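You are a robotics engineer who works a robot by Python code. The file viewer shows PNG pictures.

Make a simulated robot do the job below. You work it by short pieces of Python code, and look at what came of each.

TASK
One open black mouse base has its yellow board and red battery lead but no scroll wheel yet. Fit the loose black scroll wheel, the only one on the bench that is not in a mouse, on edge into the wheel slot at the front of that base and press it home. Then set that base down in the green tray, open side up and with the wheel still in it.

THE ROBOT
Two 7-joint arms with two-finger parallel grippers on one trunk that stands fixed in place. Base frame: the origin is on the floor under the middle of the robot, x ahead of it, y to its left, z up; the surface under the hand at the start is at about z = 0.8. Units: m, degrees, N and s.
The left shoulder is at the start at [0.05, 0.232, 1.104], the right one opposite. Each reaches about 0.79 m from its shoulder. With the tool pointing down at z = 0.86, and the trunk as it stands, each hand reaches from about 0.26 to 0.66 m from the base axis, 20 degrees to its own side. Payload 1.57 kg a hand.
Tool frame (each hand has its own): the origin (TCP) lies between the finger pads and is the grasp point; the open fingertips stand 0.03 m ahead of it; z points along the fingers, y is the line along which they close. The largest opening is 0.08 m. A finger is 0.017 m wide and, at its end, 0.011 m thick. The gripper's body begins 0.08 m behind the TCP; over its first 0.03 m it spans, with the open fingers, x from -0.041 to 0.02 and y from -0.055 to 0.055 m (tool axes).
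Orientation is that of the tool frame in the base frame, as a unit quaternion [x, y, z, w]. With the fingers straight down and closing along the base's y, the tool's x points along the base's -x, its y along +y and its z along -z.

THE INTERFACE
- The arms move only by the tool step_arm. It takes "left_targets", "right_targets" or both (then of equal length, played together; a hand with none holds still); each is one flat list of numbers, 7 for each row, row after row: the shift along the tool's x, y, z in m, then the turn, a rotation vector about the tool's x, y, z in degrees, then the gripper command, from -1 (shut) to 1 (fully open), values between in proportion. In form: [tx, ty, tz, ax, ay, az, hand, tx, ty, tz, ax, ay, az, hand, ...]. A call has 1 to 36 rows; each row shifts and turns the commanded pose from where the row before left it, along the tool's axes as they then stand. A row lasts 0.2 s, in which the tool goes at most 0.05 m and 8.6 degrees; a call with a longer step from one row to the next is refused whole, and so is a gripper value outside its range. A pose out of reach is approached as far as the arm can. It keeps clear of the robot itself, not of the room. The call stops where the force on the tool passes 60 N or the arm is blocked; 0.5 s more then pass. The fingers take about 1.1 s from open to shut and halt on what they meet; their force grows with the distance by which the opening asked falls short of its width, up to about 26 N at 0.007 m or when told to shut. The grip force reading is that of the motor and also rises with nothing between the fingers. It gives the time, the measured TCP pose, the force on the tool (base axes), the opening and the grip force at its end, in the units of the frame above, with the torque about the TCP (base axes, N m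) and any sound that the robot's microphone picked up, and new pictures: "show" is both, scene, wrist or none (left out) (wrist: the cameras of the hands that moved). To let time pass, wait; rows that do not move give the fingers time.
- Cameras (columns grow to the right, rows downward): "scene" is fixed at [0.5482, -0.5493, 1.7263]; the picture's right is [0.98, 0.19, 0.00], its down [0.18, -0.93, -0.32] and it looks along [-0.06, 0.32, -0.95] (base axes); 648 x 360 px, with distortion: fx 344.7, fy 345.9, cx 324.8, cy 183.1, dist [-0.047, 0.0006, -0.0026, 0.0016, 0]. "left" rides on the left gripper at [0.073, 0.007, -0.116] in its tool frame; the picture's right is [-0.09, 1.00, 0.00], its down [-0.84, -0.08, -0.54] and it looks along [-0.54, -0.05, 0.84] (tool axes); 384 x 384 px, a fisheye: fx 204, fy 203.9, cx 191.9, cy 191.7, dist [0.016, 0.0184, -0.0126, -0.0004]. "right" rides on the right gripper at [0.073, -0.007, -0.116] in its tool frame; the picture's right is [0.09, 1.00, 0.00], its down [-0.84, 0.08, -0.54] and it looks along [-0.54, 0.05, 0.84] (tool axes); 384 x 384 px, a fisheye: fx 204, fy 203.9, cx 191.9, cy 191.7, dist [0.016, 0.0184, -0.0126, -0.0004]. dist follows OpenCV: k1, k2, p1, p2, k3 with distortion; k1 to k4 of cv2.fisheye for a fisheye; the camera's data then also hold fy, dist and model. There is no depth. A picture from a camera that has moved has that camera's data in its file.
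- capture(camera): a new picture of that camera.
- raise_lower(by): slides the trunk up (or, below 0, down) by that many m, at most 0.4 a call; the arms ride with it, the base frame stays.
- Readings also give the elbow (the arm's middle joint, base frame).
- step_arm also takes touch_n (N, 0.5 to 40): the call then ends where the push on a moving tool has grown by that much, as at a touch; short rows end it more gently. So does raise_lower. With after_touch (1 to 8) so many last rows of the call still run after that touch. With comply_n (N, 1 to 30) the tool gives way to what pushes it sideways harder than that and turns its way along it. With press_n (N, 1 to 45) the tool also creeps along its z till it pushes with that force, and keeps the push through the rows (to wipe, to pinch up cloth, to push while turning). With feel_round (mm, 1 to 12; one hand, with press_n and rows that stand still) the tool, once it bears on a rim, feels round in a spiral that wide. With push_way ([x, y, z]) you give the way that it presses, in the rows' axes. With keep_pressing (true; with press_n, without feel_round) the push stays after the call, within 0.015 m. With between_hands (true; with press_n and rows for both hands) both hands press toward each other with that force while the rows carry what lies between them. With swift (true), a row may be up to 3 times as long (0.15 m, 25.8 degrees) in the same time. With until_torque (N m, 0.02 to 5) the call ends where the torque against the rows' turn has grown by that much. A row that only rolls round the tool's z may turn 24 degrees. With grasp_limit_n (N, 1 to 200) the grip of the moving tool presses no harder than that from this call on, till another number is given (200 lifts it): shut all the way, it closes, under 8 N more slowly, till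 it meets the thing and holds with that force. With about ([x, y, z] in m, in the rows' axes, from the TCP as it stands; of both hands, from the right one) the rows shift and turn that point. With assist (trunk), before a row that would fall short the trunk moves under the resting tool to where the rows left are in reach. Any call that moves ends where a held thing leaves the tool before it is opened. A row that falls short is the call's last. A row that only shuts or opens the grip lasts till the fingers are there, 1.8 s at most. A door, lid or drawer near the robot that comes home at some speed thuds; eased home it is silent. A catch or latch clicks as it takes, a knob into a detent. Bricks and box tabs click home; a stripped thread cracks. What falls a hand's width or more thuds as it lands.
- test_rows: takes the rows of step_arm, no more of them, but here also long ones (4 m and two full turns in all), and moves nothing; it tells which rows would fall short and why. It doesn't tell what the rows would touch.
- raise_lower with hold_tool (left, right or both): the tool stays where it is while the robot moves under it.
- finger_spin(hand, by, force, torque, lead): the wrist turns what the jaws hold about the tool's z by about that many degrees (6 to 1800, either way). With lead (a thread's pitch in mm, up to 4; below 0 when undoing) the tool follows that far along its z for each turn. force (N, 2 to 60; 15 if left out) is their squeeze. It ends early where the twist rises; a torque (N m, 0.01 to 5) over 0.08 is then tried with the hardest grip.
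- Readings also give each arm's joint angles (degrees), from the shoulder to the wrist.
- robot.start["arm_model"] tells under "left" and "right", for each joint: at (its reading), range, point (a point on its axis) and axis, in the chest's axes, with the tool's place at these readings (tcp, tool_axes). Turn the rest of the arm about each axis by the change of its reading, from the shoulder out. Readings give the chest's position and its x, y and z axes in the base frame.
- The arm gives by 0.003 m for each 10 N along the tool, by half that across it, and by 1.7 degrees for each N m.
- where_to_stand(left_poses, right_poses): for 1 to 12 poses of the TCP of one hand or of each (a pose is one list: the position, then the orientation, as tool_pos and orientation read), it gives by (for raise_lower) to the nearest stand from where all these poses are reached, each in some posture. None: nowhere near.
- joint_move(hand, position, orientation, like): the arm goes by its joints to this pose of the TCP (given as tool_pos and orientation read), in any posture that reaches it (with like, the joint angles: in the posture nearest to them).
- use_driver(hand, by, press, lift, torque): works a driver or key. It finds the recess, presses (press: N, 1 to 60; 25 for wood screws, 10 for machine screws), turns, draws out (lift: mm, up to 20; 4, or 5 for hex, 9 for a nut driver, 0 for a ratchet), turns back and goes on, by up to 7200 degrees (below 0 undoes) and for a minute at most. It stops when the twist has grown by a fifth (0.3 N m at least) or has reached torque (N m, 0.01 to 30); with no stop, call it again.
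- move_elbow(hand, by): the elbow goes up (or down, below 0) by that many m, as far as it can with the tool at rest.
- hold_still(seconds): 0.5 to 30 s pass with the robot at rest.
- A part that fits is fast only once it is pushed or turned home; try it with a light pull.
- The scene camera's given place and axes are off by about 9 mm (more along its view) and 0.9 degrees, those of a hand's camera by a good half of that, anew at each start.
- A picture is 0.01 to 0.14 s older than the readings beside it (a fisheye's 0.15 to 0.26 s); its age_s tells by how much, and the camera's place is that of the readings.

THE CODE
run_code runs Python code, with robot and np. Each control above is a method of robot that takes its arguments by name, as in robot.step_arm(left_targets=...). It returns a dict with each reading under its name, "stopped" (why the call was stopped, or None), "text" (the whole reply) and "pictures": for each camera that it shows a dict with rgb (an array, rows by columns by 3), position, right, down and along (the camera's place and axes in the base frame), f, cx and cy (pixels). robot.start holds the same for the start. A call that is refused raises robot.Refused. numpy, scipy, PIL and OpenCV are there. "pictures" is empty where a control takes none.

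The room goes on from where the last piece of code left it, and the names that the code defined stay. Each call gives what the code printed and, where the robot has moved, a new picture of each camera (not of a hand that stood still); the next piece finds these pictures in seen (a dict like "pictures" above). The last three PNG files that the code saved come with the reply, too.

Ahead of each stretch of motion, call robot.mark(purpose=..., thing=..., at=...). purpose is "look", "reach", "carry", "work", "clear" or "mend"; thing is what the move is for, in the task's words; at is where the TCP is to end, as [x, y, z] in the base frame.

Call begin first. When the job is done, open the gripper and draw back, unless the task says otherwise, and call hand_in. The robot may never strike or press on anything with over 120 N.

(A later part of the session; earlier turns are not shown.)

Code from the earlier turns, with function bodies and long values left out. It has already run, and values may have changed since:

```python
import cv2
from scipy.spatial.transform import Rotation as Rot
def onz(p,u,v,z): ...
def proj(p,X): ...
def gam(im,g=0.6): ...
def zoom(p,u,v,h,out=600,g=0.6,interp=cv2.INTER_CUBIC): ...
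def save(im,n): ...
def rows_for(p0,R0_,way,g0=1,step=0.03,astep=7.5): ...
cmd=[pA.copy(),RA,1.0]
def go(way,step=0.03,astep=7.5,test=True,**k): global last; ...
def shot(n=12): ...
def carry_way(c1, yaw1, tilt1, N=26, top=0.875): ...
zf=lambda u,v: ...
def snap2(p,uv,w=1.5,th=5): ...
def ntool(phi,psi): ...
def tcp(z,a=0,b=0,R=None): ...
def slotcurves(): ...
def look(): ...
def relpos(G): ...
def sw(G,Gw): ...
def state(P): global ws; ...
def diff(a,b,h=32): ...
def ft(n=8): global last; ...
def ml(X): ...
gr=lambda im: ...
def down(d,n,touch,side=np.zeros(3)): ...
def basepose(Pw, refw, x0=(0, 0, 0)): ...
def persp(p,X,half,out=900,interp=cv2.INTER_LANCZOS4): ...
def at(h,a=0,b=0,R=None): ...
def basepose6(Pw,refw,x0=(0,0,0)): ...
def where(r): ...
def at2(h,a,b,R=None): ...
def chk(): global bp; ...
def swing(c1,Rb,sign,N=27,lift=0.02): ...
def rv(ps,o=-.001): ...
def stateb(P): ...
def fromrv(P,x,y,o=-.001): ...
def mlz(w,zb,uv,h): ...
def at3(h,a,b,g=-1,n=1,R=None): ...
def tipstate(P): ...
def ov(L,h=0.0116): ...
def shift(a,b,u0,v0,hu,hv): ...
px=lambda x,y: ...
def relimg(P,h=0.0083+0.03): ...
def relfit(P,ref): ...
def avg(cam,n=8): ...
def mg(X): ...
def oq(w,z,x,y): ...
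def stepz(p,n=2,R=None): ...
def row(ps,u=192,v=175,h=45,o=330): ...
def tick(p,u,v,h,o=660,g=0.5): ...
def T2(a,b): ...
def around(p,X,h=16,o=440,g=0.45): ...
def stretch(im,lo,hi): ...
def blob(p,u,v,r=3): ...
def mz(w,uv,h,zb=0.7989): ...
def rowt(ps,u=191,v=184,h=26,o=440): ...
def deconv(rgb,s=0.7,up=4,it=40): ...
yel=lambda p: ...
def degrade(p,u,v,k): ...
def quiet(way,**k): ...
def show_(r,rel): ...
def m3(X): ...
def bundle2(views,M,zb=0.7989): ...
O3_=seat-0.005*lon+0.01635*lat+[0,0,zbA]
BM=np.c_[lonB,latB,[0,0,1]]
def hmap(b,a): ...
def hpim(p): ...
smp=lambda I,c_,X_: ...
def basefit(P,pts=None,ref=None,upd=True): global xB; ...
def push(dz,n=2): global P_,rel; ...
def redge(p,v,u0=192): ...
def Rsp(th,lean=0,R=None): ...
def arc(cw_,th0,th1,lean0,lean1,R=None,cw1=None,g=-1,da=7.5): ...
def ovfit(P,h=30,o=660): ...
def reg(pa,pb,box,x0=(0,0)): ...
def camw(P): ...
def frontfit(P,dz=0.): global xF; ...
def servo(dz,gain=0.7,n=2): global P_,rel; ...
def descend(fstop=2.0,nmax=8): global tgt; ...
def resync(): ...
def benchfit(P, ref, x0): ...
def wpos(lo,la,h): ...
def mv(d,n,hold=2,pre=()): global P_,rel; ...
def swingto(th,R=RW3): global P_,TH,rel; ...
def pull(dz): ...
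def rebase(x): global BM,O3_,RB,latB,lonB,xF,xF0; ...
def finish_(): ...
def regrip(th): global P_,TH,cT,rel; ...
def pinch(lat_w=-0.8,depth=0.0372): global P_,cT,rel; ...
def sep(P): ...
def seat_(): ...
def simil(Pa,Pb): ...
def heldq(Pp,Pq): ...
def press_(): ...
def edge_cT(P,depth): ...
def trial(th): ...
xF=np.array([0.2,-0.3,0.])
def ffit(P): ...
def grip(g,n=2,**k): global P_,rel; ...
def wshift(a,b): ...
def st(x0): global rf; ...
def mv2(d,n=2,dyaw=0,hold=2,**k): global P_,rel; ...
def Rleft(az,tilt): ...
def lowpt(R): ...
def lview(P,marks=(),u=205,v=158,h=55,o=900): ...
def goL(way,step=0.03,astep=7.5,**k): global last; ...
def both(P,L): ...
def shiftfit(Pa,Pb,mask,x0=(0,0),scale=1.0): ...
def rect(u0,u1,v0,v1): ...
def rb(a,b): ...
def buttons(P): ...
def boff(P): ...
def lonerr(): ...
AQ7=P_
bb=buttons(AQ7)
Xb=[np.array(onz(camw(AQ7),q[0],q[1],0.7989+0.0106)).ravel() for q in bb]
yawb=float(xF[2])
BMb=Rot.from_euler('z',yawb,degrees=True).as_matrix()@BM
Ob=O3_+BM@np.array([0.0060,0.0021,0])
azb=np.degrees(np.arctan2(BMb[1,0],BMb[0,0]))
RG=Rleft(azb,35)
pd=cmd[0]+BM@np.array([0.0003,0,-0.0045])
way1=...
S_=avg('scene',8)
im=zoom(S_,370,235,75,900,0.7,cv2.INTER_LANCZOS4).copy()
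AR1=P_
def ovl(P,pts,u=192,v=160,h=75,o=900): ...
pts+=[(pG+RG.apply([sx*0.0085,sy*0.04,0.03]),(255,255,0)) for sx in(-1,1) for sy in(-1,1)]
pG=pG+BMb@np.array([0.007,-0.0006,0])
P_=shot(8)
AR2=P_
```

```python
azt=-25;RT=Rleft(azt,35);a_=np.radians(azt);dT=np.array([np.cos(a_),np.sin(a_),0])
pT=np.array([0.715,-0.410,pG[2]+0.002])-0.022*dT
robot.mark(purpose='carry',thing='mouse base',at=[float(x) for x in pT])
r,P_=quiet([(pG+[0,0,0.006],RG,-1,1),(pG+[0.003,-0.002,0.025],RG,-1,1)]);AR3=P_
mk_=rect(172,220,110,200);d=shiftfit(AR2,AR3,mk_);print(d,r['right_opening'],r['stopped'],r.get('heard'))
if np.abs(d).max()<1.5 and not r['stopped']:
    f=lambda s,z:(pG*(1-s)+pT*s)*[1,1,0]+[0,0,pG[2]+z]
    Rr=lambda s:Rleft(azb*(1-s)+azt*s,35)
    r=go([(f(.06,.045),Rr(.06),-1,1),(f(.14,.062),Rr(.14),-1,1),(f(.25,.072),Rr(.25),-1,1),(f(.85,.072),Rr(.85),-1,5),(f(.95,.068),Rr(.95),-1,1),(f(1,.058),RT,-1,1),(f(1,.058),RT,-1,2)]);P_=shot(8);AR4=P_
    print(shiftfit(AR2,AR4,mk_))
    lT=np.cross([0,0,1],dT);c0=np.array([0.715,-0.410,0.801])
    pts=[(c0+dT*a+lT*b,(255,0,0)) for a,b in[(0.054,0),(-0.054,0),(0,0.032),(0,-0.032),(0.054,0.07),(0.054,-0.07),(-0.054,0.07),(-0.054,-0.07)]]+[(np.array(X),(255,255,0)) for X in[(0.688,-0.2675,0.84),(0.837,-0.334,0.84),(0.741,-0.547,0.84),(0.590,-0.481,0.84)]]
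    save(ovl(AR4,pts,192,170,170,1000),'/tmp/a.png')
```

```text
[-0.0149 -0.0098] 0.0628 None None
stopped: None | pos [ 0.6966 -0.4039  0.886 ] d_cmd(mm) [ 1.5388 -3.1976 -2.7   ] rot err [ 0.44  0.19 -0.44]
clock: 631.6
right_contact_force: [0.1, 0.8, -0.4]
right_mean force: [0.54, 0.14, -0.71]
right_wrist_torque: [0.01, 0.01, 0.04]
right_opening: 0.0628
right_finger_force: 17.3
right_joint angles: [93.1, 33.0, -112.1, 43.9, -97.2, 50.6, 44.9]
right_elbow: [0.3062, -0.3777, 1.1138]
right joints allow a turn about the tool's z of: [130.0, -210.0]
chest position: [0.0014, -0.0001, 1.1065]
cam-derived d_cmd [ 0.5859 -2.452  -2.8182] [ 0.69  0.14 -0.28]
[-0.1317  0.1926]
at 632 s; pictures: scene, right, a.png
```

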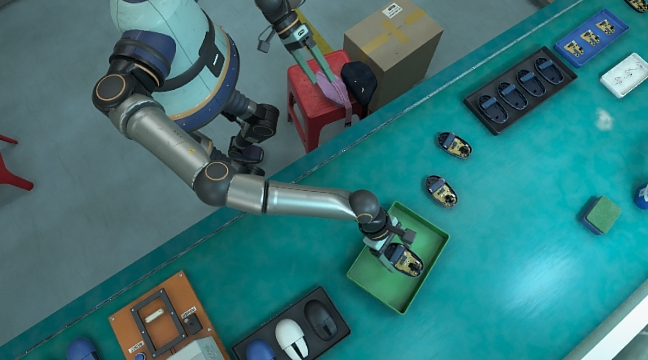

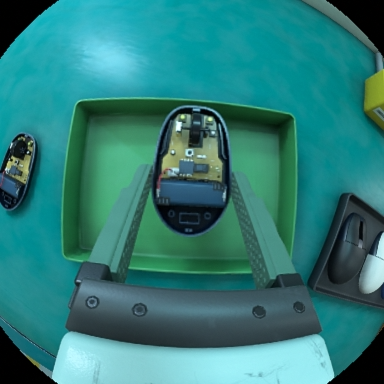

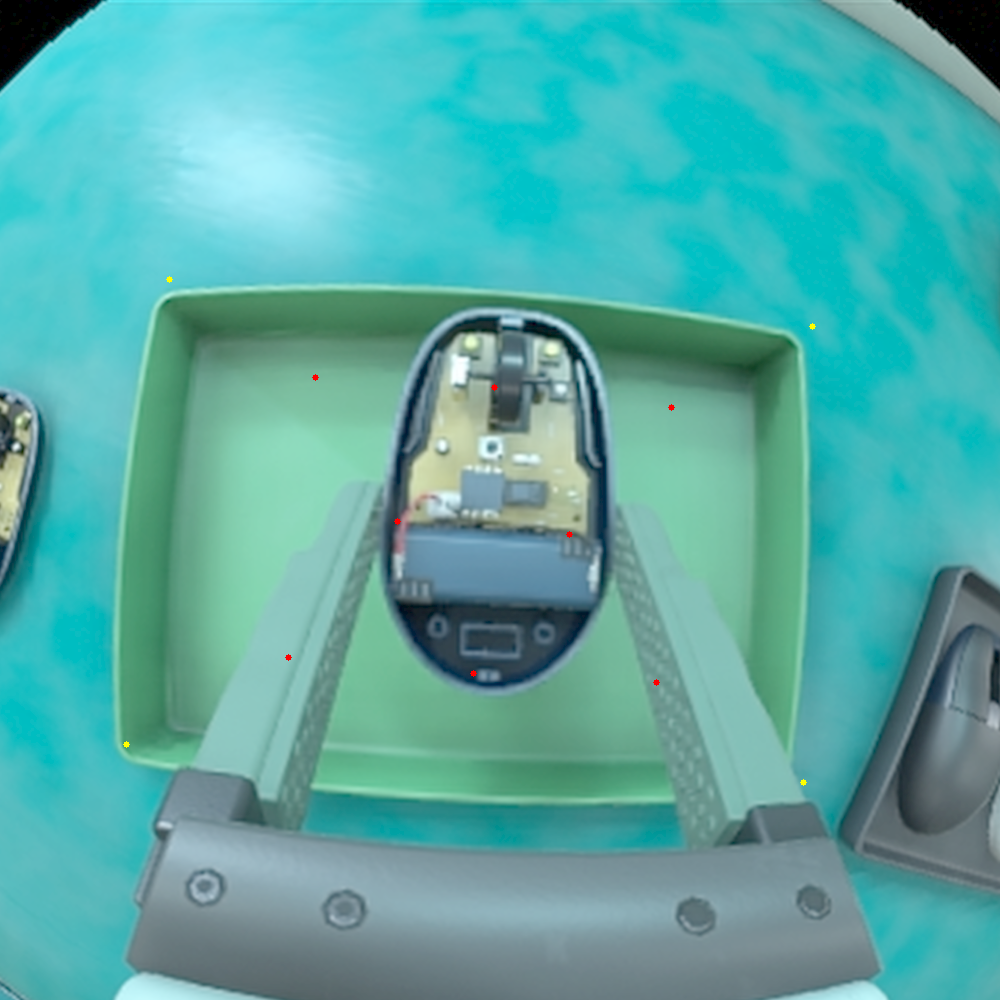

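```python
pT2=pT-0.004*dT+np.array([0.001,0.003,0])
robot.mark(purpose='carry',thing='mouse base',at=[float(x) for x in pT2])
r=go([(pT2+[0,0,0.028],RT,-1,2),(pT2+[0,0,0.014],RT,-1,2)])
r=go([(pT2+[0,0,-0.004],RT,-1,7)],touch_n=2.0);P_=shot(8);AR5=P_
print(shiftfit(AR2,AR5,mk_))
save(zoom(AR5,192,170,150,800,0.6,cv2.INTER_LANCZOS4),'/tmp/a.png')
```

```text
stopped: None | pos [ 0.6926 -0.3976  0.8449] d_cmd(mm) [ 0.164  -1.5881 -1.8   ] rot err [ 0.4   0.2  -0.33]
clock: 632.7
right_contact_force: [0.1, 0.3, -0.6]
right_wrist_torque: [0.01, -0.03, 0.0]
right_opening: 0.0628
right_finger_force: 17.9
right_joint angles: [88.6, 31.8, -112.7, 42.9, -99.0, 46.6, 47.8]
right_elbow: [0.3074, -0.3707, 1.0923]
right joints allow a turn about the tool's z of: [120.0, -220.0]
chest position: [0.0014, -0.0002, 1.1065]
stopped: stopped in row 6 (right hand): the force on the tool changed by as much as was asked; the commanded pose now lies on the row's line, as far along as the tool got | pos [ 0.6933 -0.3979  0.8347] d_cmd(mm) [ 0.864  -1.8881  6.    ] rot err [ 0.44  0.19 -0.44]
clock: 634.5
right_contact_force: [-0.9, 0.3, 0.2]
right_wrist_torque: [0.0, 0.0, -0.01]
right_opening: 0.0628
right_finger_force: 17.5
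right_joint angles: [87.3, 31.2, -112.5, 41.6, -99.0, 45.5, 47.6]
right_elbow: [0.3106, -0.3702, 1.0879]
right joints allow a turn about the tool's z of: [120.0, -220.0]
chest position: [0.0013, -0.0001, 1.1064]
stopped in row 6 (right hand): the force on the tool changed by as much as was asked; the commanded pose now lies on the row's line, as far along as the tool got
cam-derived d_cmd [ 0.3171 -1.9508  6.2916] [ 0.6   0.17 -0.39]
[-0.1168  0.1832]
at 634 s; pictures: scene, right, a.png
```

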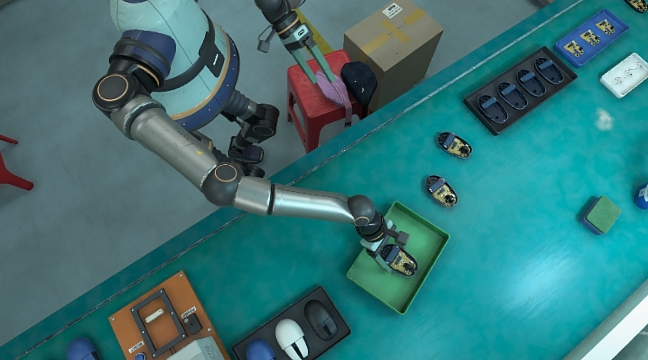

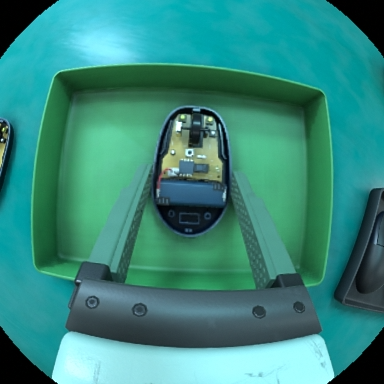

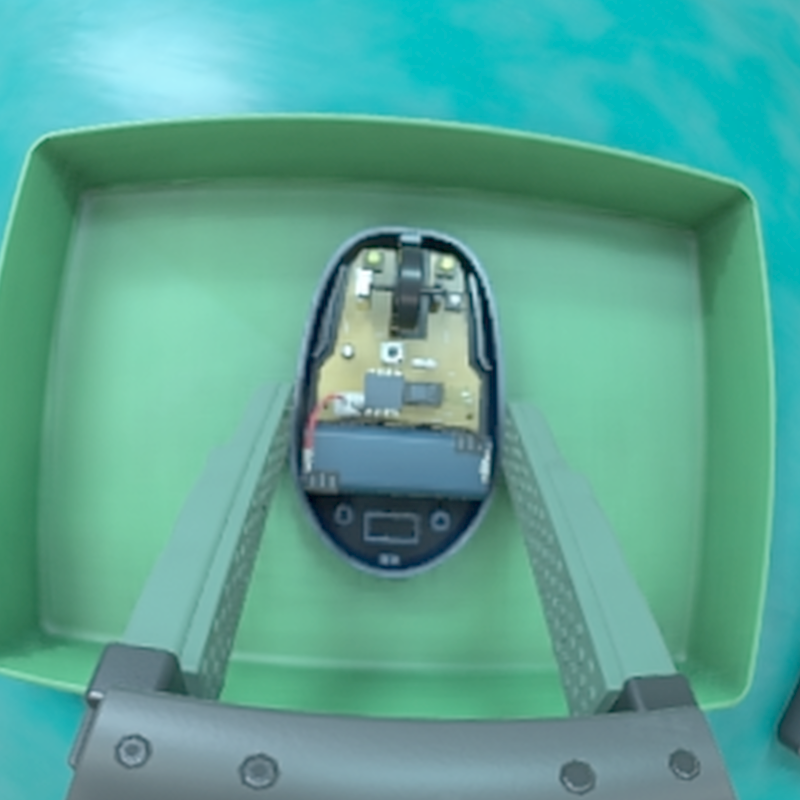

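```python
cmd[0][2]=0.8350
p0=cmd[0].copy();pE=p0-0.13*dT+np.array([0,0,0.13])
robot.mark(purpose='clear',thing='mouse base',at=[float(x) for x in pE])
r=go([(p0,RT,1,1),(p0,RT,1,1)]);AR6=shot(8)
print(shiftfit(AR5,AR6,mk_))
r=go([(p0+[0,0,0.02]-0.004*dT,RT,1,1),(p0+[0,0,0.075]-0.03*dT,RT,1,2),(pE,RT,1,4),(pE,RT,1,2)]);AR7=shot(10)
S_=avg('scene',8)
save(np.hstack([zoom(AR6,192,165,80,640,0.55,cv2.INTER_LANCZOS4),zoom(AR7,*np.array(proj(AR7,np.array([0.712,-0.408,0.81]))).ravel()[:2],45,640,0.55,cv2.INTER_LANCZOS4)]),'/tmp/a.png')
save(np.vstack([cv2.resize(gam(s['rgb'],0.8),None,fx=1.7,fy=1.7,interpolation=cv2.INTER_CUBIC) for s in (robot.start['pictures']['scene'],S_)]),'/tmp/s.png')
```

```text
stopped: None | pos [ 0.6932 -0.3978  0.8346] d_cmd(mm) [ 0.764  -1.7881 -0.4   ] rot err [ 0.44  0.19 -0.44]
clock: 635.2
right_contact_force: [0.5, -0.1, -0.8]
right_mean force: [0.0, 0.33, 0.22]
right_wrist_torque: [0.01, -0.02, -0.02]
right_opening: 0.0796
right_finger_force: 0.1
right_joint angles: [87.3, 31.2, -112.6, 41.7, -99.0, 45.5, 47.6]
right_elbow: [0.3106, -0.3702, 1.0879]
right joints allow a turn about the tool's z of: [120.0, -220.0]
chest position: [0.0013, -0.0001, 1.1065]
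cam-derived d_cmd [ 0.2952 -1.959  -0.1083] [ 0.6   0.18 -0.38]
[ 0.0531 -0.0667]
stopped: None | pos [ 0.5755 -0.3413  0.9662] d_cmd(mm) [ 0.884  -0.2284  1.2   ] rot err [ 0.35  0.47 -0.36]
clock: 637.3
right_contact_force: [0.5, 0.6, 0.8]
right_mean force: [-0.37, 0.22, 0.08]
right_wrist_torque: [-0.01, 0.03, 0.03]
right_opening: 0.0796
right_finger_force: 0.0
right_joint angles: [112.7, 51.7, -115.5, 94.5, -109.7, 68.7, 72.8]
right_elbow: [0.2365, -0.449, 1.1755]
right joints allow a turn about the tool's z of: [100.0, -240.0]
chest position: [0.0006, -0.0015, 1.1064]
cam-derived d_cmd [0.6093 0.5569 0.5121] [ 0.41  0.31 -0.34]
at 637 s; pictures: scene, right, a.png, s.png
```

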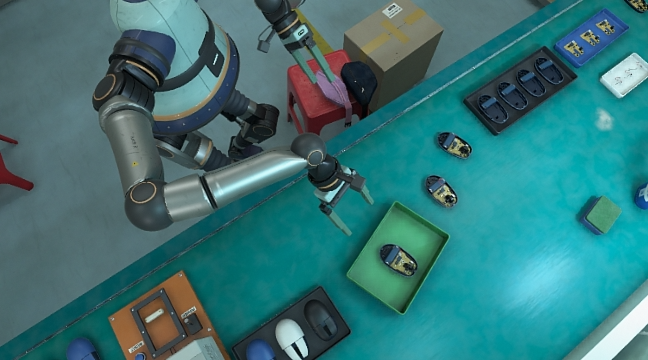

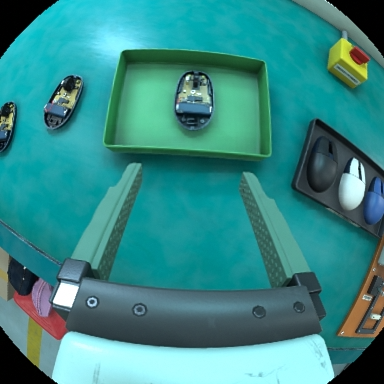

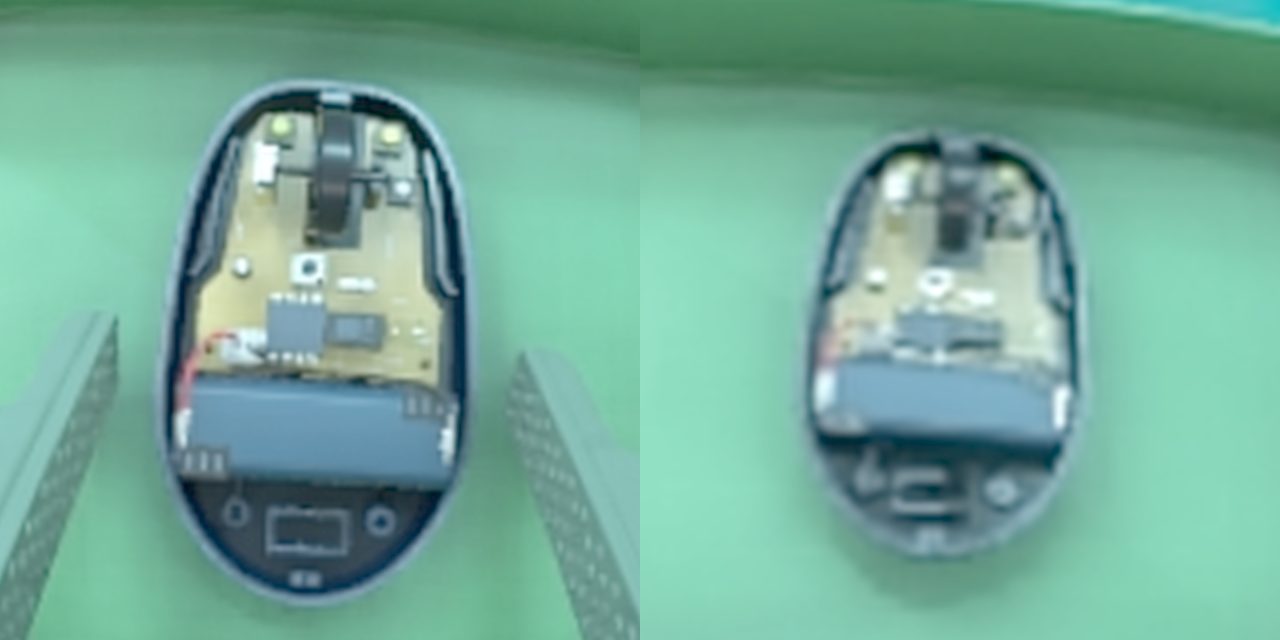

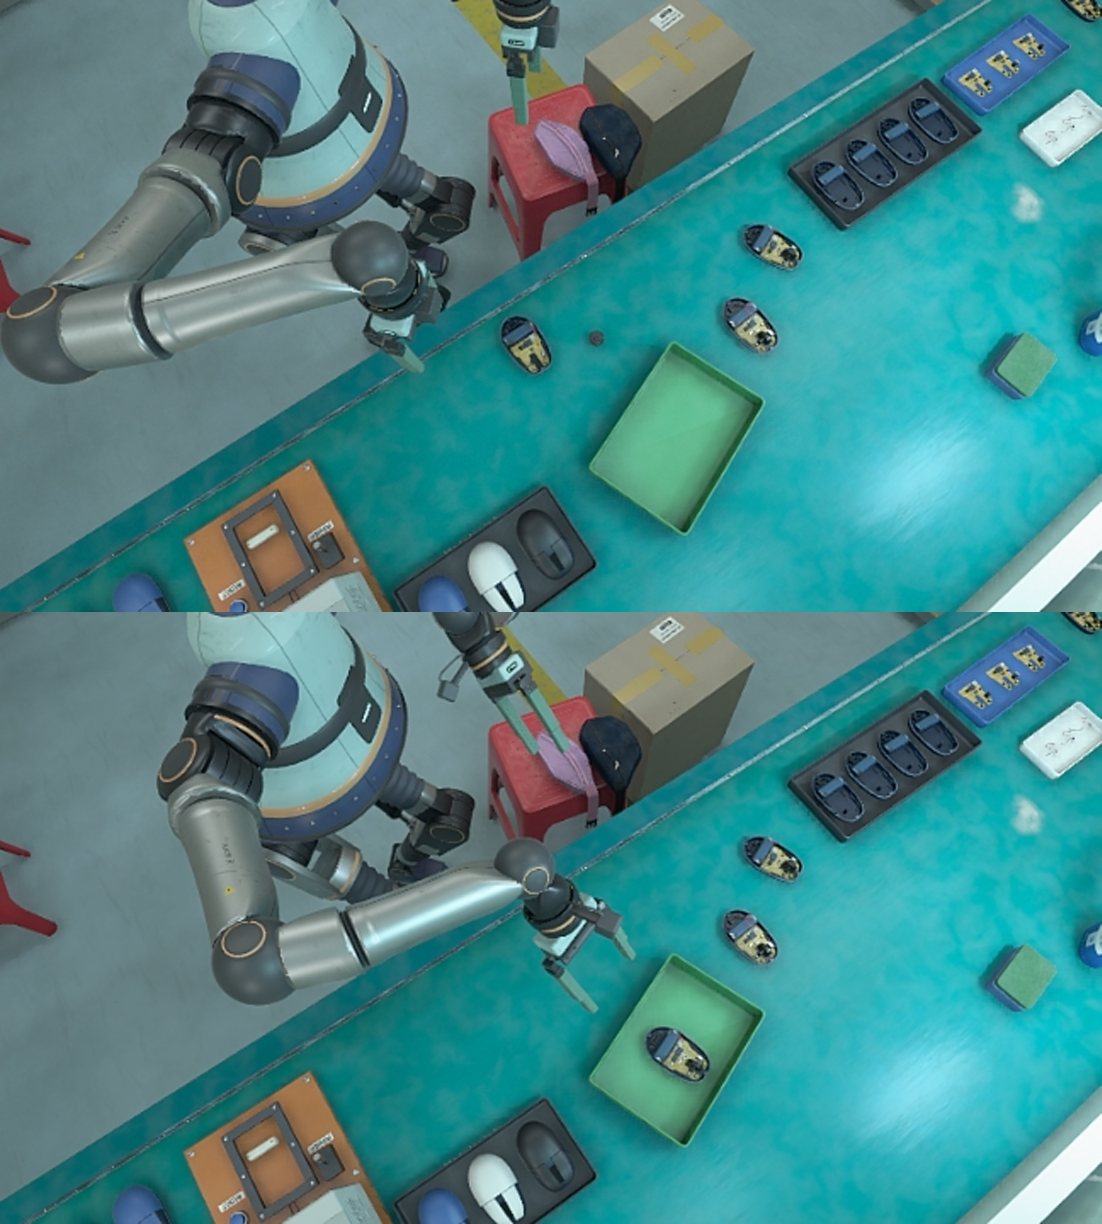

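Request:
hand_in()

```text
Handed in.
```

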